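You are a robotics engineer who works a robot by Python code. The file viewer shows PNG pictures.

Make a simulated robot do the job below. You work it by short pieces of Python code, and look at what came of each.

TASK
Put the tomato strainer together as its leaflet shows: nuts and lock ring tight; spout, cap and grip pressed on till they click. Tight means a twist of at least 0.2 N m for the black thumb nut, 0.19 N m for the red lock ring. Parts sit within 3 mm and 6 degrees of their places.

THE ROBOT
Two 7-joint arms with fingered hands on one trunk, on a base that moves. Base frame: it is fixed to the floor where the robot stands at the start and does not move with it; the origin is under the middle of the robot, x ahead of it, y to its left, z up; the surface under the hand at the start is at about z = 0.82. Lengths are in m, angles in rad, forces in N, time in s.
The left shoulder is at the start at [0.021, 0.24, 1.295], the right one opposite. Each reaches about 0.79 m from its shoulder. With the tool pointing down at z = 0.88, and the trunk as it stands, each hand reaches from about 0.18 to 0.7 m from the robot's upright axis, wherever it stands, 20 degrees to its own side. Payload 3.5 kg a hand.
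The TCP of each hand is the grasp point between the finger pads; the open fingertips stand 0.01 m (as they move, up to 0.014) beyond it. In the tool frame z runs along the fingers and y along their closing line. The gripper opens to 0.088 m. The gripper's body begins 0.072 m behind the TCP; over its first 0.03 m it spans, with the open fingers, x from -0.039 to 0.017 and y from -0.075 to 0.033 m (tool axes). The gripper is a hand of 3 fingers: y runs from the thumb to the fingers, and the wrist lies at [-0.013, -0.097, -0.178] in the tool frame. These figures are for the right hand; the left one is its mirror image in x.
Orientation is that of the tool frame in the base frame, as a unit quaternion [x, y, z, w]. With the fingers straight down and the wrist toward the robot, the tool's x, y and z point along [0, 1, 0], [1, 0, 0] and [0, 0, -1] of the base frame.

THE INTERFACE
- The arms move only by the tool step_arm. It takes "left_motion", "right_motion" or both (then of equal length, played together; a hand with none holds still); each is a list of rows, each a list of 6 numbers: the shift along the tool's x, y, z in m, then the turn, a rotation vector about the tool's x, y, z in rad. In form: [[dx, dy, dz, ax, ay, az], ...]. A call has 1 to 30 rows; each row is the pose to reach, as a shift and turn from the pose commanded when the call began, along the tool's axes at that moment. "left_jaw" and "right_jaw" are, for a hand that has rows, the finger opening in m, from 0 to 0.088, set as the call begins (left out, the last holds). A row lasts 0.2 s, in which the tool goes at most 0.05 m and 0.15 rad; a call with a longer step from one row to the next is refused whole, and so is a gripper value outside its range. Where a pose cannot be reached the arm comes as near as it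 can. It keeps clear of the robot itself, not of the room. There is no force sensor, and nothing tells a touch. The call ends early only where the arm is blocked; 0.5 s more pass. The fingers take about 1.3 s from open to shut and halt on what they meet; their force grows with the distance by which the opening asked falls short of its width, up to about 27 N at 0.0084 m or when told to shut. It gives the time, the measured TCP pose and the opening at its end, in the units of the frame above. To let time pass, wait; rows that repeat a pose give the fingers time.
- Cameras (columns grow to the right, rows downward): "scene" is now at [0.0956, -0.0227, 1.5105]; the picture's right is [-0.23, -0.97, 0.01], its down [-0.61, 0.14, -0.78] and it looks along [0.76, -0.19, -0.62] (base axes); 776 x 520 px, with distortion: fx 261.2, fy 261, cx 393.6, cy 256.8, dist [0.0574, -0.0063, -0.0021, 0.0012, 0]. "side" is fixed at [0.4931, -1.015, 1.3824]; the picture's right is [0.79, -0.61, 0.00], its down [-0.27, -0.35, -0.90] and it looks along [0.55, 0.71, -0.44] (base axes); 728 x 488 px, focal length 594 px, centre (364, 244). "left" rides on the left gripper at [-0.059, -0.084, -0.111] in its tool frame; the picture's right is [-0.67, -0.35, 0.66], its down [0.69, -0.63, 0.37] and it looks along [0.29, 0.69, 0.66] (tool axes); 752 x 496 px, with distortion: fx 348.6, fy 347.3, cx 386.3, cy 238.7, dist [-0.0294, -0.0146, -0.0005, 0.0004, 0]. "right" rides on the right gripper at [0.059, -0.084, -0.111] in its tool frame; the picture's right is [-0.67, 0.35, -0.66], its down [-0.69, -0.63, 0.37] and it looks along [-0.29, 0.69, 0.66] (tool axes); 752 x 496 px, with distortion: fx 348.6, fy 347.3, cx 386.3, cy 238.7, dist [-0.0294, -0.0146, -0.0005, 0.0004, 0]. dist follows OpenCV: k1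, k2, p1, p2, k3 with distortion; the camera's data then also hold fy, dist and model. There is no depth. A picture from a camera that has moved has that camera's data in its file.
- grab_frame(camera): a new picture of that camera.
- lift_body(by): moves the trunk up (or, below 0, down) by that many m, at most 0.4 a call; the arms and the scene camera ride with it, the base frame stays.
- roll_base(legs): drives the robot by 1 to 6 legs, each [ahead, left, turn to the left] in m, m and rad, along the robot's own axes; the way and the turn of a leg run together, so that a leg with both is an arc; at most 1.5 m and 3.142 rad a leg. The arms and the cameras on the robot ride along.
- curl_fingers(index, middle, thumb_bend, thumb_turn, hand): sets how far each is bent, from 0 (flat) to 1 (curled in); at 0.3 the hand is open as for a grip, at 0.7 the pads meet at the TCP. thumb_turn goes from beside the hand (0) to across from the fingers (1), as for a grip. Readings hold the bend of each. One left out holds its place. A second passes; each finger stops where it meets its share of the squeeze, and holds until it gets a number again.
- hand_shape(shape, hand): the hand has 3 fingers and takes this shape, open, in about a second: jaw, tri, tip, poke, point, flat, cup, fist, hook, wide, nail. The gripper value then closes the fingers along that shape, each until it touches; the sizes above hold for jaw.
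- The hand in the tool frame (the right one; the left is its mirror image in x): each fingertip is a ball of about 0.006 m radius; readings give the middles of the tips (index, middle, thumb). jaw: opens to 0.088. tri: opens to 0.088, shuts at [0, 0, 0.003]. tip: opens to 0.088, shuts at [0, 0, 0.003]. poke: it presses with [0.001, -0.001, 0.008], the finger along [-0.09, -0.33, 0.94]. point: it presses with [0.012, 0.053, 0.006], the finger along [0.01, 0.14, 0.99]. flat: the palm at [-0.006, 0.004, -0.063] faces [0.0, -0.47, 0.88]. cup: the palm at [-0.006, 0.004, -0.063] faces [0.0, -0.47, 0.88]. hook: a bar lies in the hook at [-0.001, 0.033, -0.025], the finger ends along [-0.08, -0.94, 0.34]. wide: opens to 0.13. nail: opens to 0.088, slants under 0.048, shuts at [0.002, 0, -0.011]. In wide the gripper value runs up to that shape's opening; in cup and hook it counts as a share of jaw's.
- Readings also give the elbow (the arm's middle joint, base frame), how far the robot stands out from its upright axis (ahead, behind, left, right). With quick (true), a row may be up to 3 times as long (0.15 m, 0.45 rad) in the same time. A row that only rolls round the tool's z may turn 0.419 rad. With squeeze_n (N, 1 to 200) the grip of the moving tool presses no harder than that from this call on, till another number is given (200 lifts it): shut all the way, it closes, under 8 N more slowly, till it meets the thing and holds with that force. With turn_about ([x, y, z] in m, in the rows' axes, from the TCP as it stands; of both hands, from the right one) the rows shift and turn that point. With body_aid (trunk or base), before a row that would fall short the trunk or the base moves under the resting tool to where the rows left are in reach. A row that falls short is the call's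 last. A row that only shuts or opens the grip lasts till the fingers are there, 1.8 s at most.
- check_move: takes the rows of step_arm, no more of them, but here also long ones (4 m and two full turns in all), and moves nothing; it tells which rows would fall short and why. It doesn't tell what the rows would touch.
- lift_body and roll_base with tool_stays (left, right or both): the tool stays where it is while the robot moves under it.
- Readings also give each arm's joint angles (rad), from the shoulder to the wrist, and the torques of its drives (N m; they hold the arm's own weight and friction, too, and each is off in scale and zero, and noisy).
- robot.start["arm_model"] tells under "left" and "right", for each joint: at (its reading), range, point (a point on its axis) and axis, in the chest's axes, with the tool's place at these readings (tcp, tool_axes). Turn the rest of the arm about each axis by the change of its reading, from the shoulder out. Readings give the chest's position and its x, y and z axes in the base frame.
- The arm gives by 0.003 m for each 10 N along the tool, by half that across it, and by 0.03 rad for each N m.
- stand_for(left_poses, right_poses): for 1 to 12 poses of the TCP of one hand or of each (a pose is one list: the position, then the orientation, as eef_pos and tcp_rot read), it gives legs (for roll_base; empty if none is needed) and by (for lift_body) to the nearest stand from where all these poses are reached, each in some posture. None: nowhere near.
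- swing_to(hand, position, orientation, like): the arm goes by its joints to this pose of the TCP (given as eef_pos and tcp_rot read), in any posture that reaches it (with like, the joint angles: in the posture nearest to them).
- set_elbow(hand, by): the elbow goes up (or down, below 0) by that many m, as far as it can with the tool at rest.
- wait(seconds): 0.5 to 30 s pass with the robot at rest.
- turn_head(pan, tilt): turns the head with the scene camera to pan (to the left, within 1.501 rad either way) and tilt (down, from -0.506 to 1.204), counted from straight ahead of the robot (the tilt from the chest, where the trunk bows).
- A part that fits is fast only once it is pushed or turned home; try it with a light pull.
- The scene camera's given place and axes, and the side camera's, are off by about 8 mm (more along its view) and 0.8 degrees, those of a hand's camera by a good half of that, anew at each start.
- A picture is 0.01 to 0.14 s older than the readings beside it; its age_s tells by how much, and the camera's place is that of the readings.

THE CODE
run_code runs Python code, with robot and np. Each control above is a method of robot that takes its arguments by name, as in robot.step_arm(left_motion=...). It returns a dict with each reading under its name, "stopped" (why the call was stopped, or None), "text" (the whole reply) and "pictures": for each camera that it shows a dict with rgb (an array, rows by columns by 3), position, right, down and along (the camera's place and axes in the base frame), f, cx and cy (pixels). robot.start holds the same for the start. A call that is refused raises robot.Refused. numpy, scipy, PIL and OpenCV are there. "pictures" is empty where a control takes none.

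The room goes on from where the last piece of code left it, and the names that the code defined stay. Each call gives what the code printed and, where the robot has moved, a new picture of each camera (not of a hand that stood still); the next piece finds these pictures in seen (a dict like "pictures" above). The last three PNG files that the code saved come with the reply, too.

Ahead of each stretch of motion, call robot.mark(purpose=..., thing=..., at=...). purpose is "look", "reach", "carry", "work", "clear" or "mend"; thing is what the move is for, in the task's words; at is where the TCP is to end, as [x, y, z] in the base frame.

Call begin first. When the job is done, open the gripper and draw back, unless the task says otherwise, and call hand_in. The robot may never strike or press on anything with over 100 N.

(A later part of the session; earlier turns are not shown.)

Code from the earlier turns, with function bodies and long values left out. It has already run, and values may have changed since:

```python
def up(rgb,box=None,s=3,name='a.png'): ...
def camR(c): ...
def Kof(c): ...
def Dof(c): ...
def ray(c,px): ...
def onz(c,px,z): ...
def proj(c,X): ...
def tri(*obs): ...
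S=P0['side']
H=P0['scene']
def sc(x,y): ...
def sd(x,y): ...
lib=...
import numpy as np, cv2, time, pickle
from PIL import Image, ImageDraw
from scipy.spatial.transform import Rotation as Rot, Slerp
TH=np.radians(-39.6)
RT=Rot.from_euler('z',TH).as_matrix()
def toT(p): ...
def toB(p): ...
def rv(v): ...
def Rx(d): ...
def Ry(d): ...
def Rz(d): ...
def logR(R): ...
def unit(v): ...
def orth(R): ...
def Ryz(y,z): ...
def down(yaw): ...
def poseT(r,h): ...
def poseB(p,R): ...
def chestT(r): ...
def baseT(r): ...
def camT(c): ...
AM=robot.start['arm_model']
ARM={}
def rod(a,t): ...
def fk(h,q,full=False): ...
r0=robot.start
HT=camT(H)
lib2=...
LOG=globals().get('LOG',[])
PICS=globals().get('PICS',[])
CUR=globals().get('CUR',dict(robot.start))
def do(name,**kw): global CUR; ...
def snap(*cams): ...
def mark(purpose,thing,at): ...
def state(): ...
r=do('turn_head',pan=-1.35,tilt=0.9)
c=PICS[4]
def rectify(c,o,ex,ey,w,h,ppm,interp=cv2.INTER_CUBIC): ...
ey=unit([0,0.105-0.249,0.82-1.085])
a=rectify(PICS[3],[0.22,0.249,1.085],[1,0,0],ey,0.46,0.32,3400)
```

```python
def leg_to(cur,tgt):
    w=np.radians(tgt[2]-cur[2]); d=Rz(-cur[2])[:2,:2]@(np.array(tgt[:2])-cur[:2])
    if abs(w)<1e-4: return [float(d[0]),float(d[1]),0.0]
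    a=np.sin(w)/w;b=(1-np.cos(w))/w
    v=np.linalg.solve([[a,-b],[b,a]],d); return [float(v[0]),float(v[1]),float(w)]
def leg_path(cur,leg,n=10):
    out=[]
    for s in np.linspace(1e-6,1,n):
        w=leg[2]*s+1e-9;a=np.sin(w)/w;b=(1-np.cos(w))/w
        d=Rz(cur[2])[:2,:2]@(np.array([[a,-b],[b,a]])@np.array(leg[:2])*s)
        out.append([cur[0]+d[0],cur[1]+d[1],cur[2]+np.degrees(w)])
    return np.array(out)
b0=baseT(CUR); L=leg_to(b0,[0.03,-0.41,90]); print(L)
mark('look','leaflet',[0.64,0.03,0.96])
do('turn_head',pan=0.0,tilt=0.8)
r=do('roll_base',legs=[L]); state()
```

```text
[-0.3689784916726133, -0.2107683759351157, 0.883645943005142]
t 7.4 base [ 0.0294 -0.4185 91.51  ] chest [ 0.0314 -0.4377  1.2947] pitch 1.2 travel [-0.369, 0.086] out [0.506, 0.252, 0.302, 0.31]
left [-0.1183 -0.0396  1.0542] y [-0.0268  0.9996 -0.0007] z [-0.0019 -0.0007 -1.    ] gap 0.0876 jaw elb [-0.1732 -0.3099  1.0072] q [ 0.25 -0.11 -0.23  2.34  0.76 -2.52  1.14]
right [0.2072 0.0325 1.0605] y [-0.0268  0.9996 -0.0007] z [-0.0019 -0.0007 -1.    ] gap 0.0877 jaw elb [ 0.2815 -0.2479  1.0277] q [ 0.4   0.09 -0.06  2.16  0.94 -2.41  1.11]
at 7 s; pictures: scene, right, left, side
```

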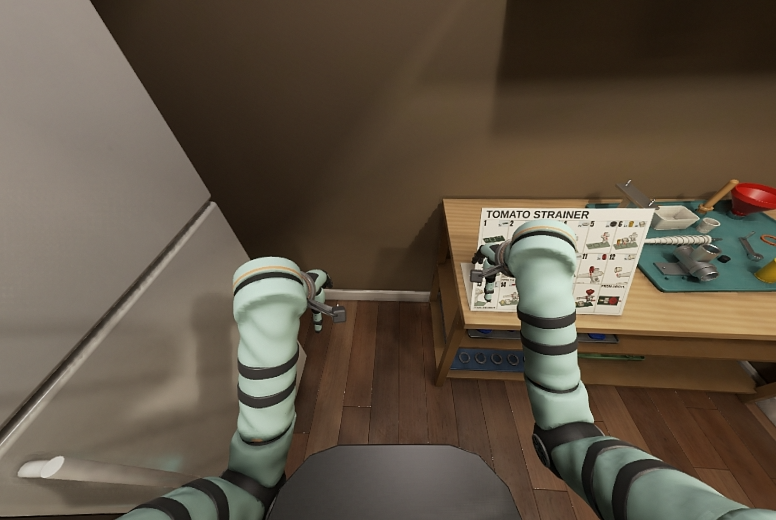

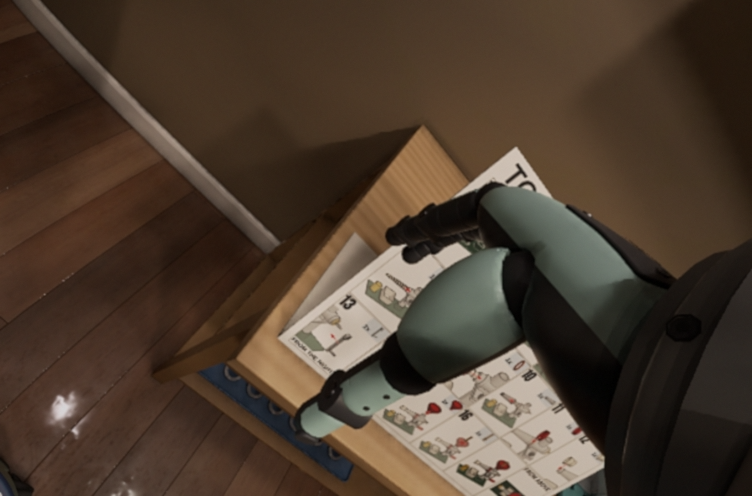

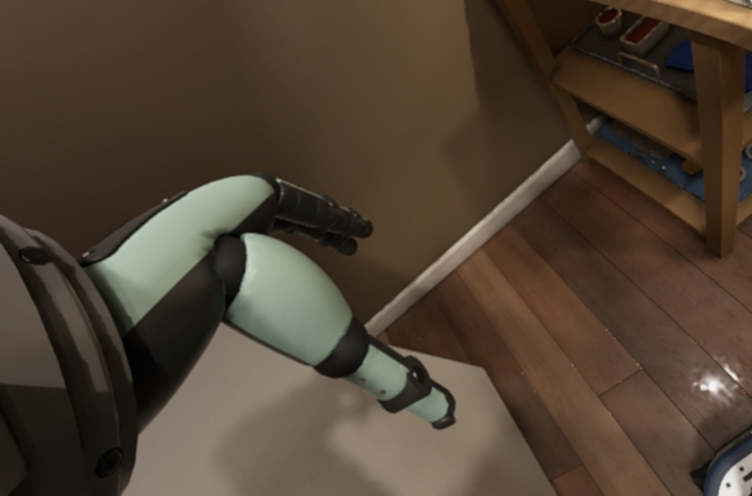

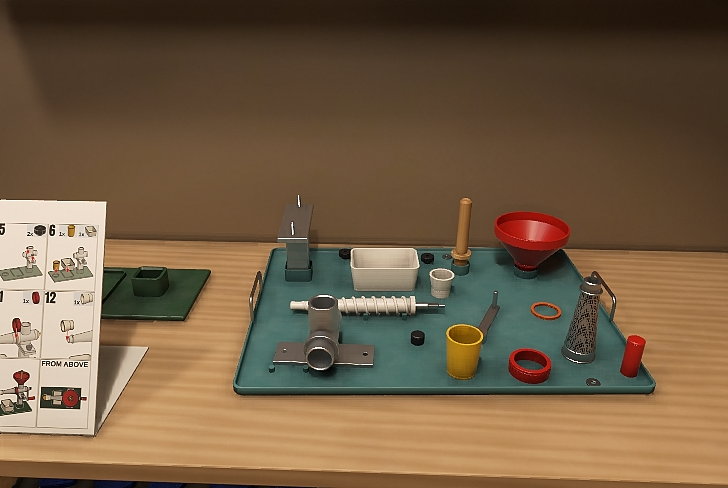

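```python
snap('scene','left','right')
c=PICS[5]
for z in(0.25,0.35,0.45): print(z,onz(c,[(340,445),(455,445),(485,462),(310,458),(515,515)],z)-[baseT(CUR)[0],baseT(CUR)[1],0])
print(onz(c,[(437,385),(745,400),(430,301)],0), onz(c,[(448,378),(760,392)],0.15))
r=do('roll_base',legs=[leg_to(baseT(CUR),[0.42,-0.41,90])]); state()
snap('scene','left','right')
r=do('lift_body',by=-0.1); state()
snap('scene','left','right')
```

```text
pics [('scene', 5), ('left', 6), ('right', 7)]
0.25 [[-0.2122  0.2602  0.25  ]
 [ 0.2294  0.272   0.25  ]
 [ 0.332   0.2265  0.25  ]
 [-0.3171  0.2205  0.25  ]
 [ 0.3986  0.0966  0.25  ]]
0.35 [[-0.1952  0.2468  0.35  ]
 [ 0.211   0.2576  0.35  ]
 [ 0.3054  0.2158  0.35  ]
 [-0.2917  0.2103  0.35  ]
 [ 0.3666  0.0964  0.35  ]]
0.45 [[-0.1782  0.2334  0.45  ]
 [ 0.1926  0.2433  0.45  ]
 [ 0.2787  0.2051  0.45  ]
 [-0.2663  0.2001  0.45  ]
 [ 0.3346  0.0961  0.45  ]]
[[0.2471 0.1414 0.    ]
 [1.7354 0.1462 0.    ]
 [0.2491 0.6684 0.    ]] [[0.2817 0.1281 0.15  ]
 [1.6551 0.1362 0.15  ]]
t 10.3 base [ 0.418  -0.406  89.9057] chest [ 0.4182 -0.428   1.2945] pitch 1.3 travel [-0.369, 0.086] out [0.508, 0.254, 0.3, 0.311]
left [ 0.2788 -0.0267  1.0546] y [-0.0015  1.     -0.0014] z [-0.0038 -0.0014 -1.    ] gap 0.0876 jaw elb [ 0.218  -0.2985  1.0082] q [ 0.25 -0.1  -0.23  2.34  0.76 -2.52  1.14]
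right [0.6077 0.0363 1.0593] y [ 0.0023  1.     -0.0026] z [-0.0012 -0.0026 -1.    ] gap 0.0877 jaw elb [ 0.6721 -0.2471  1.0259] q [ 0.4   0.09 -0.06  2.16  0.94 -2.41  1.11]
pics [('scene', 8), ('left', 9), ('right', 10)]
t 12.1 base [ 0.4178 -0.4059 89.9057] chest [ 0.4162 -0.4073  1.1943] pitch 5.3 travel [-0.269, 0.186] out [0.507, 0.254, 0.299, 0.358]
left [ 0.2776 -0.0272  0.9552] y [ 0.0004  1.     -0.0026] z [-0.0012 -0.0026 -1.    ] gap 0.0876 jaw elb [ 0.1946 -0.2801  0.901 ] q [ 0.3  -0.02 -0.28  2.43  0.91 -2.66  1.34]
right [0.6066 0.036  0.962 ] y [0.003 1.    0.   ] z [ 0.  0. -1.] gap 0.0877 jaw elb [ 0.7131 -0.229   0.9266] q [ 0.45  0.25 -0.13  2.25  1.11 -2.48  1.34]
pics [('scene', 11), ('left', 12), ('right', 13)]
at 12 s; pictures: scene, right, left, side
```

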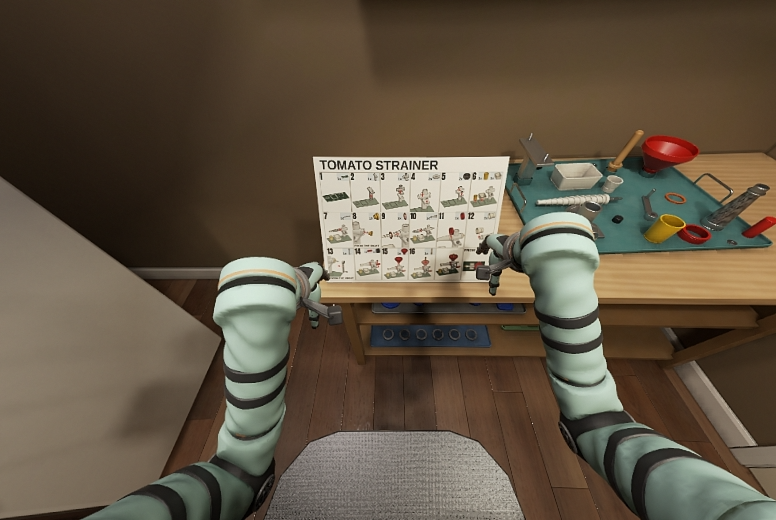

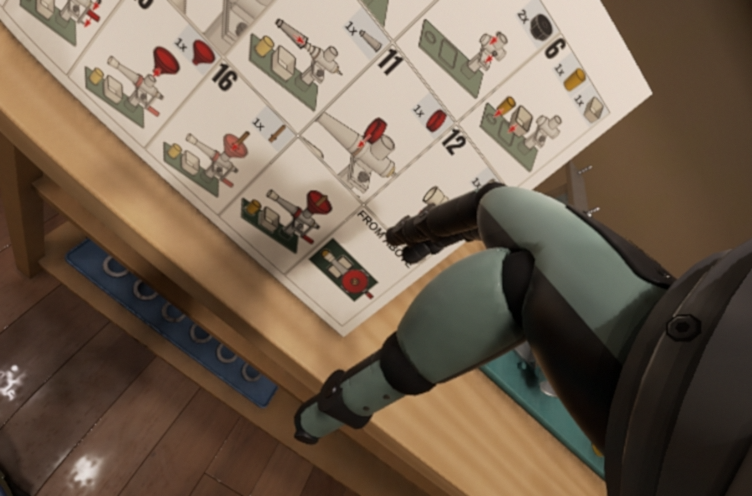

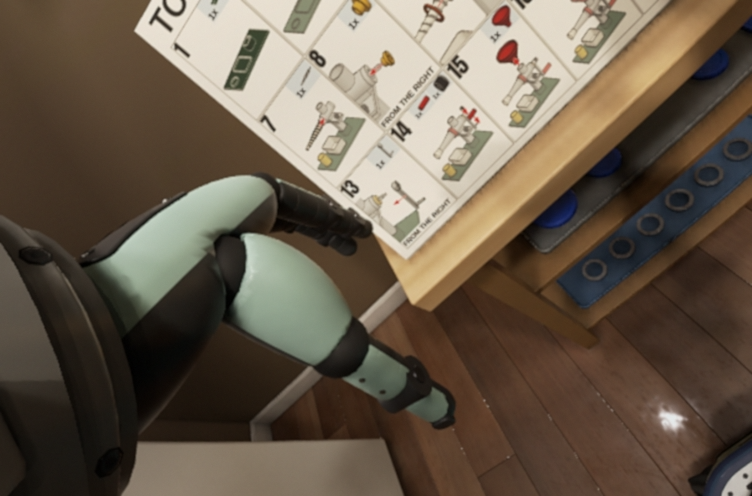

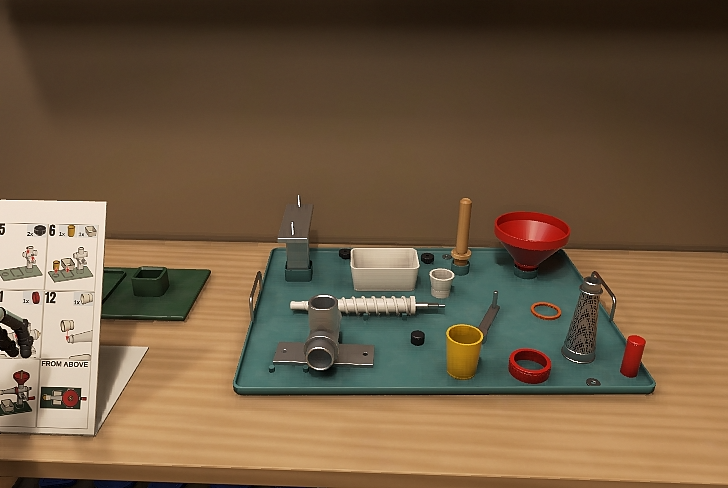

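```python
Image.fromarray(rectify(PICS[12],np.array([0.22,0.249,1.085])+ey*0.11,[1,0,0],ey,0.25,0.21,6000)).save('a.png')
Image.fromarray(rectify(PICS[13],np.array([0.42,0.249,1.085])+ey*0.03,[1,0,0],ey,0.25,0.28,5000)).save('b.png')
Image.fromarray(rectify(PICS[10],np.array([0.42,0.249,1.085])+ey*0.03,[1,0,0],ey,0.25,0.19,6000)).save('c.png')
```

```text
at 12 s; pictures: a.png, b.png, c.png
```

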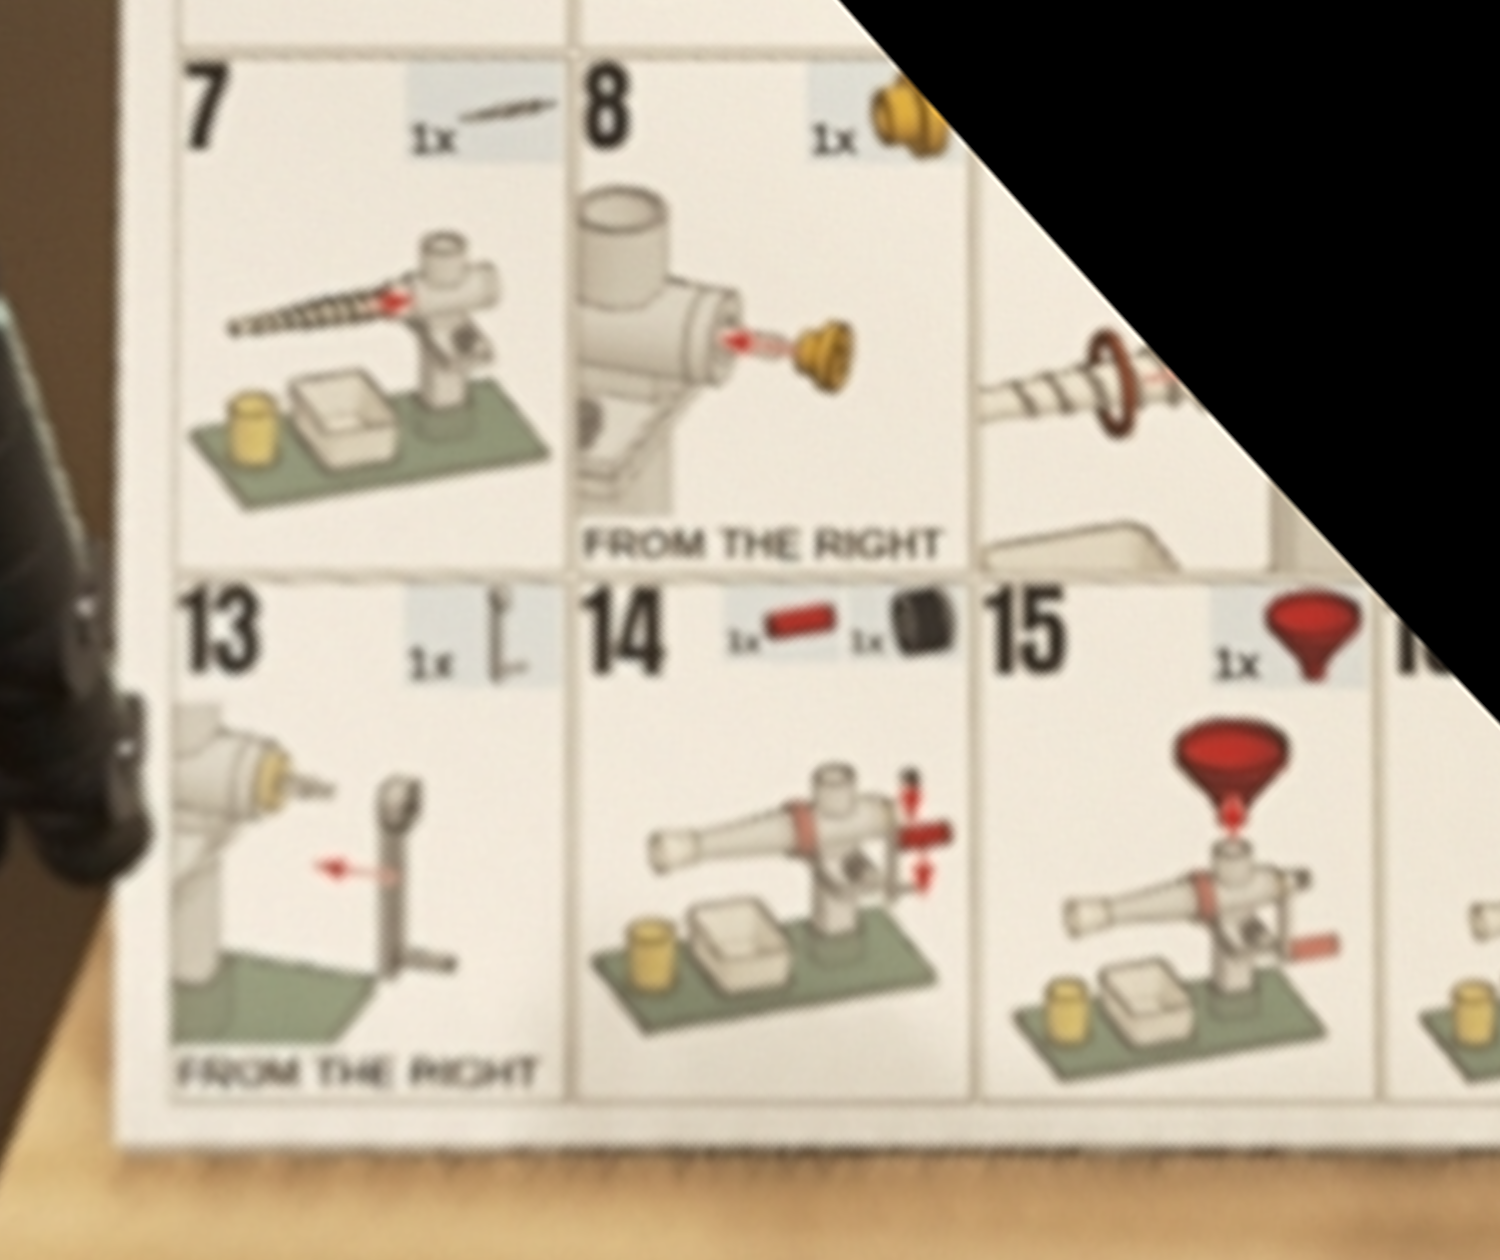

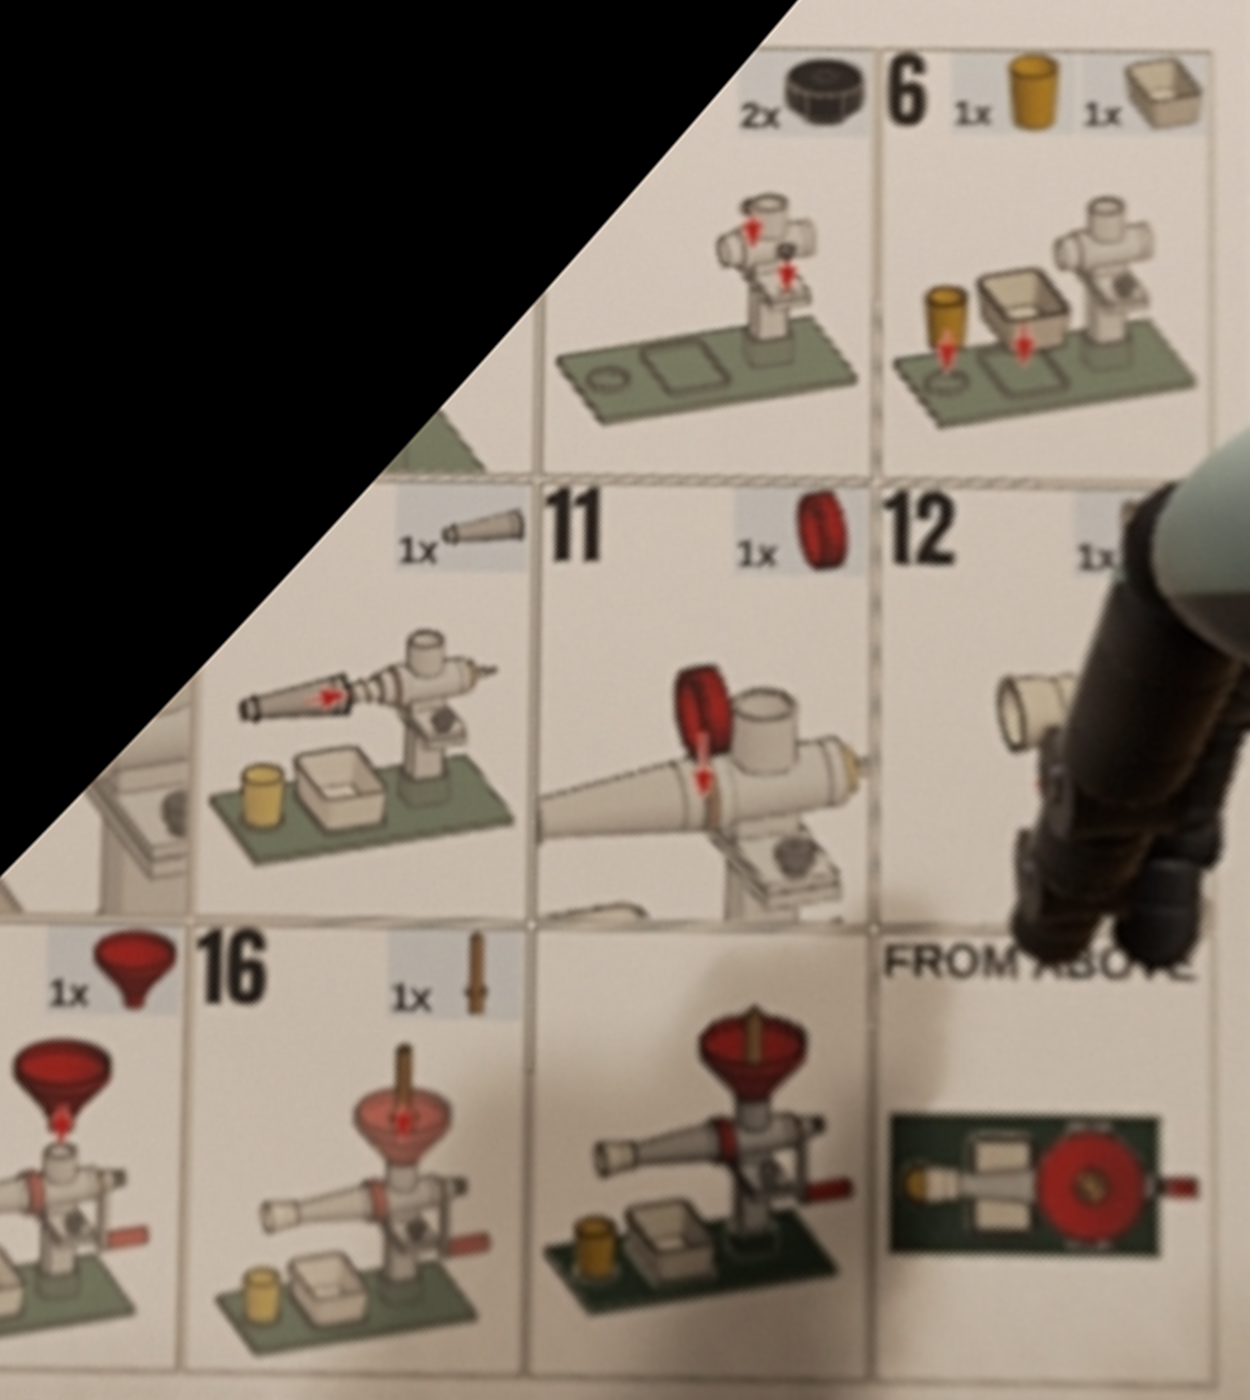

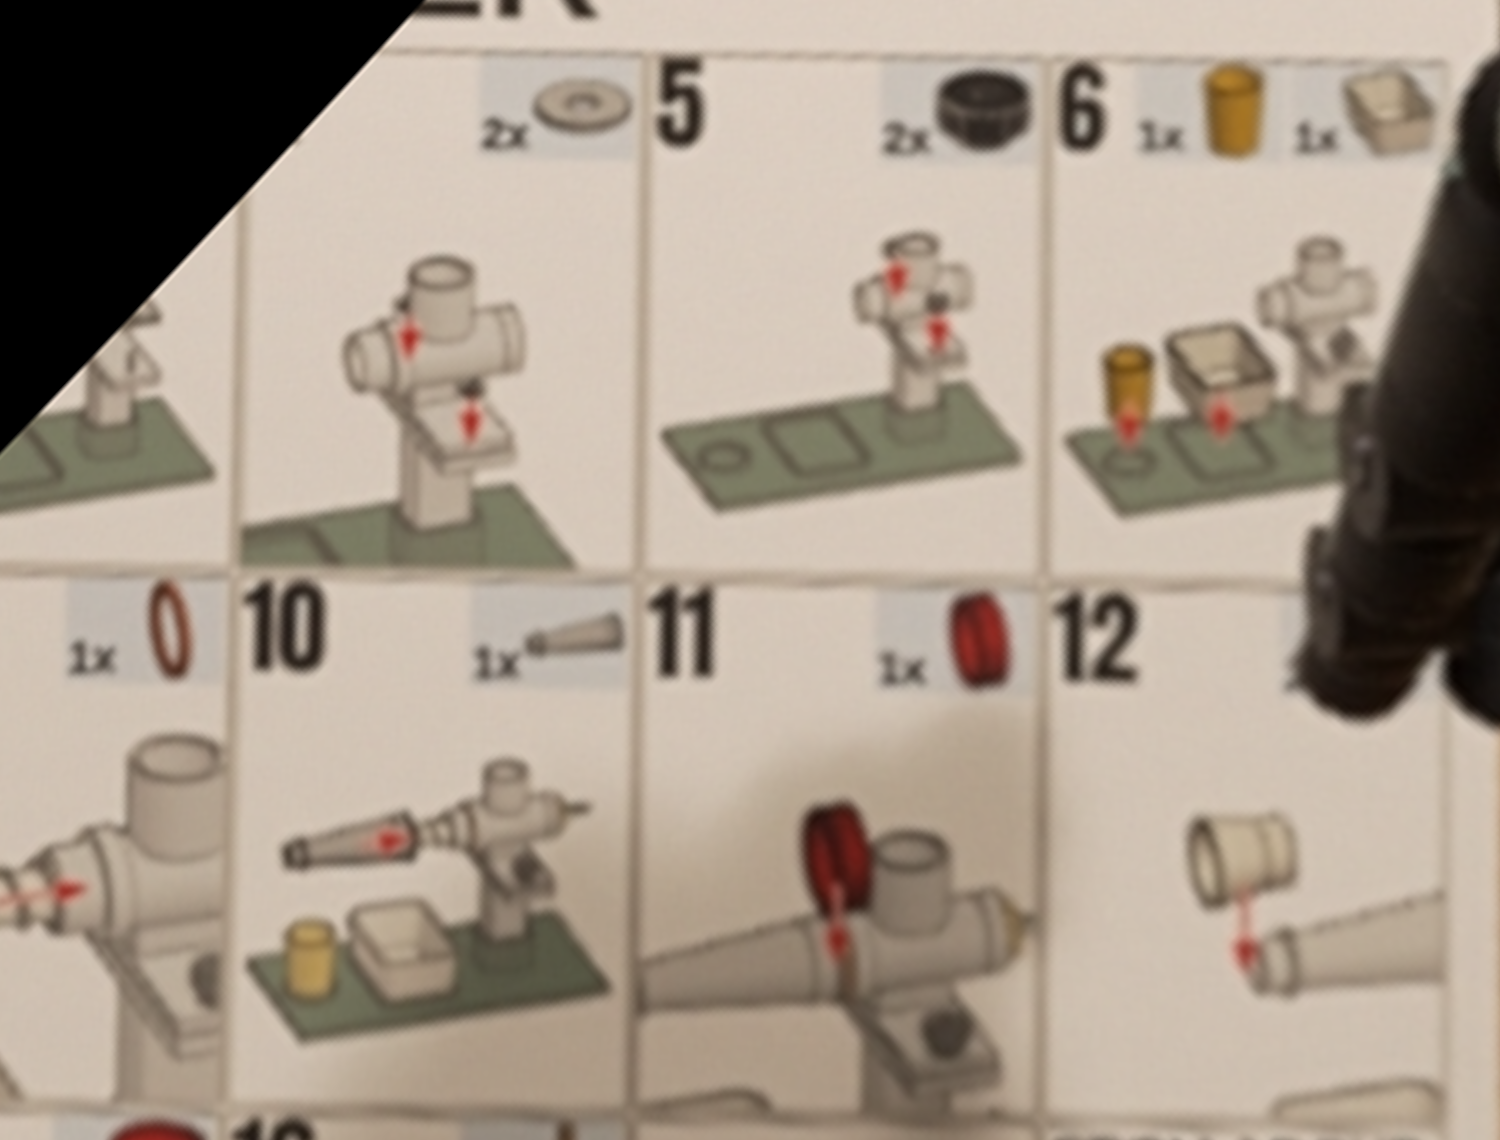

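```python
import scipy.sparse as sp
from scipy.ndimage import gaussian_filter
for c in PICS:
    if 'raw' not in c: c['raw']=(c['position'].copy(),camR(c))
CAL={k:np.zeros(6) for k in('scene','side','left','right')}
def apply_cal(c,extra=None):
    p,R=c['raw']; x=CAL[c['cam']]
    e=c.get('dp',np.zeros(6)) if extra is None else extra
    x=x+e
    R2=R@rv(x[3:]); c['position']=p+R@x[:3]; c['right'],c['down'],c['along']=R2.T
    return c
LO=np.array([0.235,0.249,1.085]); LEX=np.array([1.,0,0]); LEY=ey.copy()
def gray(a): return cv2.cvtColor(a,cv2.COLOR_RGB2GRAY).astype(np.float32)
def leaf_rect(i,ppm=1500): return rectify(PICS[i],LO-LEX*0.03-LEY*0.03,LEX,LEY,0.49,0.37,ppm)
ids=[0,1,3,4,5,7,8,9,10,11,12,13]
ims=[leaf_rect(i,800) for i in ids]
Image.fromarray(np.vstack([np.hstack(ims[k:k+4]) for k in(0,4,8)])).save('a.png')
```

```text
at 12 s; pictures: a.png
```

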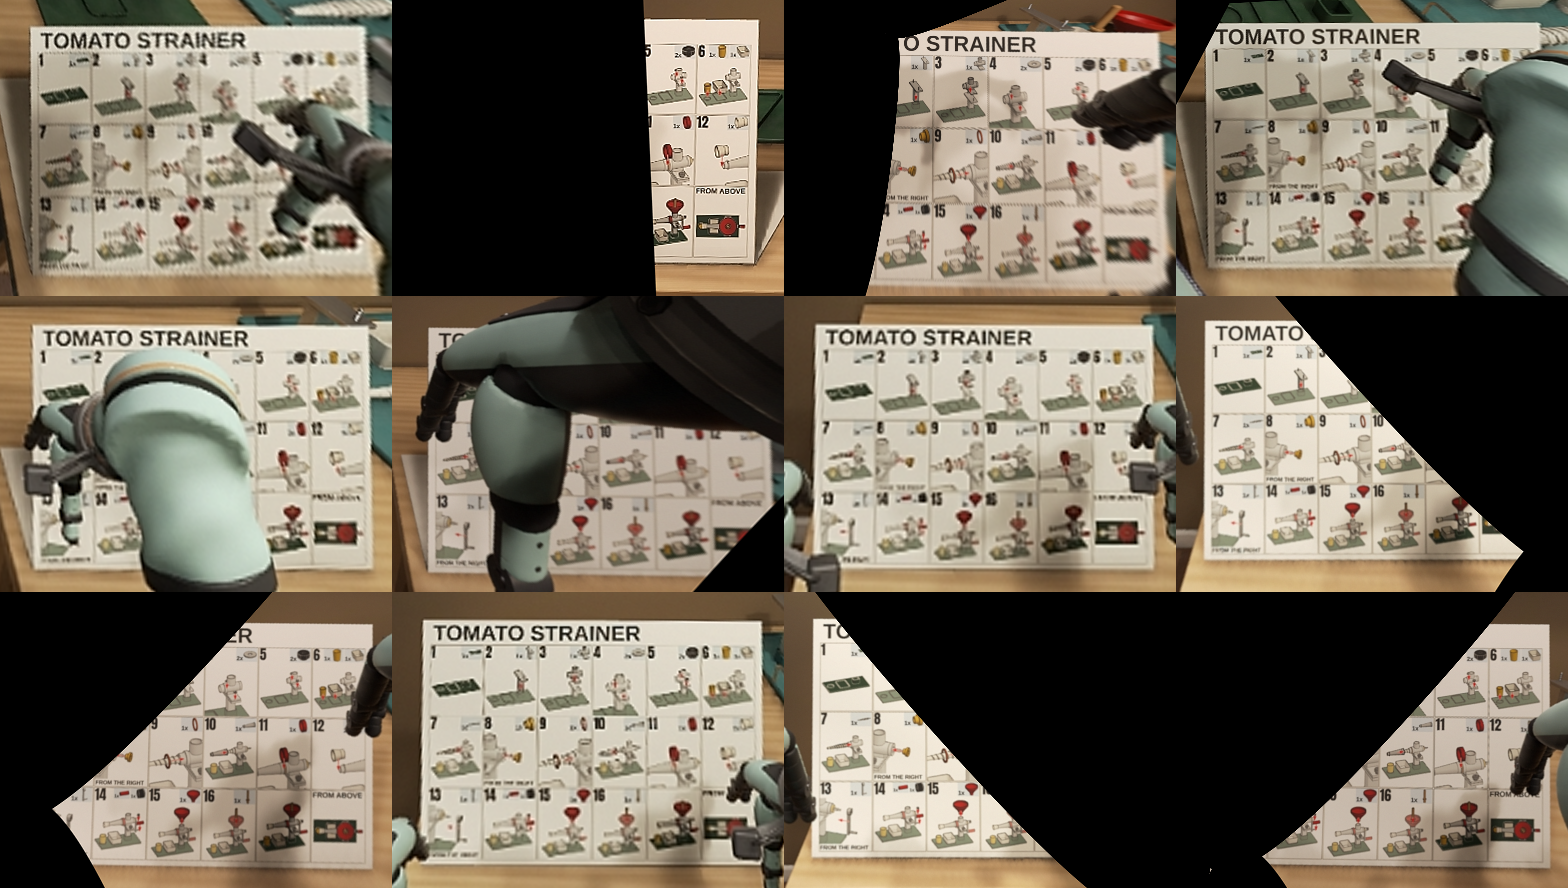

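```python
lib3=r'''
import scipy.sparse as sp
from scipy.ndimage import gaussian_filter
def apply_cal(c):
    if 'raw' not in c: c['raw']=(c['position'].copy(),camR(c))
    p,R=c['raw']; x=CAL[c['cam']]+c.get('dp',np.zeros(6))
    R2=R@rv(x[3:]); c['position']=p+R@x[:3]; c['right'],c['down'],c['along']=R2.T
    return c
def gray(a): return cv2.cvtColor(a,cv2.COLOR_RGB2GRAY).astype(np.float32)
def ncc(tpl,img):
    m=cv2.matchTemplate(img,tpl,cv2.TM_CCOEFF_NORMED); j,i=np.unravel_index(np.argmax(m),m.shape)
    if i in(0,m.shape[1]-1) or j in(0,m.shape[0]-1): return None,0
    dx=0.5*(m[j,i-1]-m[j,i+1])/(m[j,i-1]-2*m[j,i]+m[j,i+1]-1e-9); dy=0.5*(m[j-1,i]-m[j+1,i])/(m[j-1,i]-2*m[j,i]+m[j+1,i]-1e-9)
    return np.array([i+dx,j+dy]),m[j,i]
def fastproj(c,p,R,X):
    Y=(X-p)@R; x=Y[:,0]/Y[:,2]; y=Y[:,1]/Y[:,2]; r2=x*x+y*y; k1,k2,p1,p2,k3=Dof(c)
    s=1+k1*r2+k2*r2**2+k3*r2**3
    return np.c_[(x*s+2*p1*x*y+p2*(r2+2*x*x))*c['f']+c['cx'],(y*s+p1*(r2+2*y*y)+2*p2*x*y)*c.get('fy',c['f'])+c['cy']]
CAMS=['scene','side','left','right']
PRI={'scene':[.007]*3+[.012]*3,'side':[.007]*3+[.012]*3,'left':[.004]*3+[.007]*3,'right':[.004]*3+[.007]*3}
def bundle(TR,sp_pos=0.0009,sp_rot=0.002,verbose=True):
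    # TR: name -> dict(X, obs={pic:(px,sigma)}, plane=optional tag)
    names=[n for n in TR if len(TR[n]['obs'])>=2]; pics=sorted({i for n in names for i in TR[n]['obs']})
    pi={i:k for k,i in enumerate(pics)}; nc=24; npi=6*len(pics); n=nc+npi+3*len(names)
    by={i:[(k,TR[m]['obs'][i]) for k,m in enumerate(names) if i in TR[m]['obs']] for i in pics}
    by={i:(np.array([k for k,_ in v]),np.array([o[0] for _,o in v]),np.array([o[1] for _,o in v])) for i,v in by.items()}
    x=np.r_[np.concatenate([CAL[k] for k in CAMS]),np.concatenate([PICS[i].get('dp',np.zeros(6)) for i in pics]),np.concatenate([TR[m]['X'] for m in names])]
    W=np.zeros(n); W[:nc]=1/np.concatenate([PRI[k] for k in CAMS])
    for i in pics: W[nc+6*pi[i]:nc+6*pi[i]+6]=1e6 if PICS[i]['cam']=='side' else 1/np.array([sp_pos]*3+[sp_rot]*3)
    W[nc+npi:]=0.1
    x0=np.r_[np.zeros(nc+npi),x[nc+npi:]]
    for it in range(8):
        Hh=np.diag(W**2); g=W**2*(x-x0); X=x[nc+npi:].reshape(-1,3); errs={}
        for i in pics:
            c=PICS[i]; p,R=c['raw']; a=6*CAMS.index(c['cam']); b=nc+6*pi[i]; e=x[a:a+6]+x[b:b+6]; ks,px,sg=by[i]
            f=lambda e,XX: fastproj(c,p+R@e[:3],R@rv(e[3:]),XX)
            r0=f(e,X[ks]); r=r0-px; errs[i]=np.linalg.norm(r,axis=1)
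            w=1/sg/np.sqrt(1+(errs[i]/sg/2)**2)
            Jc=np.stack([(f(e+np.eye(6)[k]*1e-6,X[ks])-r0)/1e-6 for k in range(6)],-1)*w[:,None,None]
            Jx=np.stack([(f(e,X[ks]+np.eye(3)[k]*1e-6)-r0)/1e-6 for k in range(3)],-1)*w[:,None,None]
            r=r*w[:,None]
            for m,k in enumerate(ks):
                idx=np.r_[a:a+6,b:b+6,nc+npi+3*k:nc+npi+3*k+3]; J=np.c_[Jc[m],Jc[m],Jx[m]]
                Hh[np.ix_(idx,idx)]+=J.T@J; g[idx]+=J.T@r[m]
        x=x-np.linalg.solve(Hh,g)
    Cv=np.linalg.inv(Hh); sd_=np.sqrt(np.diag(Cv))
    for k,cn in enumerate(CAMS):
        CAL[cn]=x[6*k:6*k+6].copy()
        if verbose: print(cn,np.round(CAL[cn]*1e3,1),'+-',np.round(sd_[6*k:6*k+6]*1e3,1))
    for i in pics: PICS[i]['dp']=x[nc+6*pi[i]:nc+6*pi[i]+6].copy()
    for k,m in enumerate(names): TR[m]['X']=x[nc+npi+3*k:nc+npi+3*k+3].copy(); TR[m]['sd']=sd_[nc+npi+3*k:nc+npi+3*k+3]
    for c in PICS: apply_cal(c)
    if verbose==2:
        for i in pics: print(i,PICS[i]['cam'],len(errs[i]),'med %.2f max %.1f'%(np.median(errs[i]),errs[i].max()),np.round(PICS[i]['dp']*1e3,1))
'''
open('lib3.py','w').write(lib3); exec(lib3)
TR={}
def match_leaf(search,thr):
    ppm=1500
    G={}
    for i in ids:
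        a=gray(leaf_rect(i,ppm)); l=np.log(a+15); G[i]=(gaussian_filter(l,2.0)-gaussian_filter(l,9),a)
    o=LO-LEX*0.03-LEY*0.03; hw=27
    for yy in range(75,480,44):
        for xx in range(80,650,44):
            ref=8 if not (xx>590 and 200<yy<420) else 1
            t=G[ref][0][yy-hw:yy+hw+1,xx-hw:xx+hw+1]
            if t.std()<0.04 or G[ref][1][yy-hw:yy+hw+1,xx-hw:xx+hw+1].min()==0: continue
            W=lambda x,y:o+LEX*x/ppm+LEY*y/ppm
            obs={ref:(proj(PICS[ref],W(xx,yy)),0.4)}
            for i in ids:
                if i==ref: continue
                s=search; sl=np.s_[yy-hw-s:yy+hw+s+1,xx-hw-s:xx+hw+s+1]
                q,v=ncc(t,G[i][0][sl])
                if q is None or v<thr: continue
                x2,y2=xx-s+q[0],yy-s+q[1]
                if G[i][1][int(y2)-hw:int(y2)+hw,int(x2)-hw:int(x2)+hw].min()==0: continue
                obs[i]=(proj(PICS[i],W(x2,y2)),0.4 if PICS[i]['cam'] in('scene','side') else 0.6)
            if len(obs)>=3: TR['L%d_%d'%(xx,yy)]=dict(X=W(xx,yy),obs=obs)
match_leaf(28,0.8); print(len(TR)); bundle(TR,verbose=2)
def refit_plane():
    global LO,LEY,LEX
    X=np.array([v['X'] for k,v in TR.items() if k[0]=='L']); m=X.mean(0); n=np.linalg.svd(X-m)[2][2]
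    print('plane',m,n,'rms',np.std((X-m)@n))
    LO=LO-n*((LO-m)@n); LEX=unit(LEX-n*(LEX@n)); LEY=unit(LEY-n*(LEY@n)-LEX*(LEY@LEX))
refit_plane(); TR={}; match_leaf(8,0.85); print(len(TR)); bundle(TR,verbose=2); refit_plane()
```

```text
121
scene [-2.2 -3.6  2.6 -1.6  6.  -0.2] +- [0.9 1.9 2.  1.6 1.7 1.9]
side [ 2.   3.6  1.5 -3.9  0.6 -7.5] +- [5.3 5.6 3.9 6.2 6.5 4.5]
left [ 5.4  0.6 -5.9  0.2  4.   4. ] +- [1.9 1.6 1.8 4.  2.9 2.3]
right [-0.8 -3.  -2.9  6.4  6.7 -6.8] +- [1.7 1.2 1.8 2.  2.  1.9]
0 scene 93 med 0.08 max 2.9 [-0.   0.3 -0.1 -0.1  0.9  0.3]
1 side 9 med 0.12 max 0.4 [ 0.  0.  0. -0.  0. -0.]
3 right 73 med 0.20 max 11.6 [-0.5 -0.2 -0.1 -0.1  0.1  1.2]
4 scene 91 med 0.07 max 0.9 [ 0.1 -0.4 -0.2  0.2  0.4 -0.9]
5 scene 50 med 0.08 max 0.4 [ 0.1 -0.1  0.1  0.4 -0.6  0.3]
7 right 38 med 0.08 max 0.3 [ 0.2 -0.1  0.4  0.1  0.1 -0.8]
8 scene 120 med 0.06 max 0.3 [-0.2  0.1 -0.4 -0.3 -0.5 -0. ]
9 left 71 med 0.13 max 1.6 [ 0.4  0.4 -0.3 -0.3  0.5  0.8]
10 right 66 med 0.09 max 0.7 [ 0.2  0.5 -0.7  0.2  0.2 -0.9]
11 scene 116 med 0.08 max 0.3 [ 0.  -0.   0.6 -0.3 -0.1  0.4]
12 left 35 med 0.08 max 0.4 [-0.1 -0.4  0.   0.4 -0.1 -0.5]
13 right 38 med 0.13 max 0.6 [ 0.  -0.3  0.2  0.3  0.1 -0. ]
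plane [0.4325 0.176  0.9579] [-0.0024 -0.8662  0.4998] rms 0.0002474851071939338
121
scene [-2.2 -3.6  2.8 -1.7  6.2  0.1] +- [0.9 1.9 2.  1.6 1.7 1.9]
side [  1.4   3.9   1.3  -2.1   1.  -10.6] +- [5.3 5.7 4.2 6.3 6.5 4.8]
left [ 5.2  0.1 -5.8 -0.8  4.6  4.4] +- [1.9 1.6 1.8 4.1 2.9 2.3]
right [-0.7 -3.  -2.9  5.9  6.6 -6.7] +- [1.7 1.2 1.8 2.  2.  1.9]
0 scene 92 med 0.08 max 0.3 [ 0.   0.3 -0.1  0.1  0.9  0.2]
1 side 6 med 0.13 max 0.2 [ 0.  0.  0. -0.  0. -0.]
3 right 73 med 0.07 max 0.9 [-0.5 -0.2  0.  -0.3  0.3  1.2]
4 scene 88 med 0.05 max 0.3 [ 0.  -0.4 -0.2  0.   0.4 -0.8]
5 scene 47 med 0.07 max 0.3 [ 0.1 -0.   0.1  0.4 -0.5  0.1]
7 right 38 med 0.06 max 0.8 [ 0.3 -0.2  0.3  0.2  0.2 -0.6]
8 scene 121 med 0.06 max 0.2 [-0.2  0.1 -0.4 -0.2 -0.5 -0. ]
9 left 70 med 0.07 max 0.4 [ 0.5  0.3 -0.2 -0.5  0.4  0.9]
10 right 66 med 0.06 max 0.5 [ 0.2  0.5 -0.6  0.1  0.  -1. ]
11 scene 115 med 0.06 max 0.4 [ 0.  -0.   0.6 -0.3 -0.   0.5]
12 left 35 med 0.07 max 0.6 [-0.2 -0.3 -0.1  0.4 -0.  -0.5]
13 right 39 med 0.09 max 0.9 [ 0.  -0.3  0.1  0.5  0.1 -0. ]
plane [0.432  0.175  0.9562] [-0.0029 -0.866   0.5   ] rms 0.00019449123219807742
at 12 s; pictures: none, as the robot has not moved
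```

```python
for k,v in TR.items(): v['obs']={i:(o[0],0.15) for i,o in v['obs'].items()}
bundle(TR,0.0005,0.001)
def stand(h,poses):
    a=robot.stand_for(**{h+'_poses':[poseB(p,R) for p,R in poses]})
    if a.get('legs') is None: return None
    b=baseT(CUR)
    for L in a['legs']: b=leg_path(b,L)[-1]
    return np.round(b,3),a['by']
for V in(0.45,0.52,0.58,0.62):
    for z in(0.84,0.95,1.05):
        print(V,z,stand('left',[([1.0,V,z],down(90))]),stand('right',[([1.0,V,z],down(90))]))
up(PICS[11]['rgb'],(490,110,776,270),5.5,'a.png')
up(PICS[8]['rgb'],(490,130,776,300),5.5,'b.png')
```

```text
scene [-2.1 -4.9  1.3 -1.6  6.1 -0.4] +- [0.4 1.5 1.6 0.7 0.9 1. ]
side [ 4.6  5.9  2.2  2.  -3.3 -9.2] +- [4.6 4.7 3.  4.8 5.9 2.8]
left [ 4.2 -0.8 -7.4 -1.7  4.5  4.1] +- [1.4 1.  1.5 1.8 1.2 1.2]
right [ 0.4 -3.7 -4.2  6.3  7.  -7.5] +- [1.4 0.9 1.4 1.  0.9 1. ]
0.45 0.84 (array([ 0.943, -0.107, 89.906]), -0.2) (array([ 0.568, -0.181, 89.906]), -0.2)
0.45 0.95 (array([ 1.018, -0.107, 89.906]), 0.0) (array([ 0.568, -0.106, 89.906]), 0.0)
0.45 1.05 (array([ 1.018, -0.107, 89.906]), 0.0) (array([ 0.568, -0.106, 89.906]), 0.0)
0.52 0.84 (array([ 1.018, -0.107, 89.906]), -0.2) (array([ 0.643, -0.106, 89.906]), -0.1)
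0.52 0.95 (array([ 1.093, -0.107, 89.906]), -0.1) (array([ 0.643, -0.106, 89.906]), -0.1)
0.52 1.05 (array([ 0.793, -0.182, 29.917]), 0.0) (array([ 0.718, -0.106, 89.906]), -0.1)
0.58 0.84 (array([ 1.168, -0.107, 89.906]), -0.2) (array([ 0.718, -0.106, 89.906]), -0.2)
0.58 0.95 (array([ 0.868, -0.182, 29.917]), -0.1) (array([  0.793,  -0.182, 119.929]), -0.2)
0.58 1.05 (array([ 0.943, -0.182, 29.917]), 0.0) (array([  0.793,  -0.182, 149.894]), 0.0)
0.62 0.84 (array([ 0.868, -0.182, 29.917]), -0.2) (array([  0.793,  -0.182, 119.929]), -0.2)
0.62 0.95 (array([ 0.943, -0.182, 29.917]), -0.1) (array([  0.868,  -0.182, 149.894]), -0.1)
0.62 1.05 (array([ 0.718, -0.106, -0.106]), 0.0) (array([  0.868,  -0.182, 149.894]), 0.0)
at 12 s; pictures: scene, side, a.png, b.png
```

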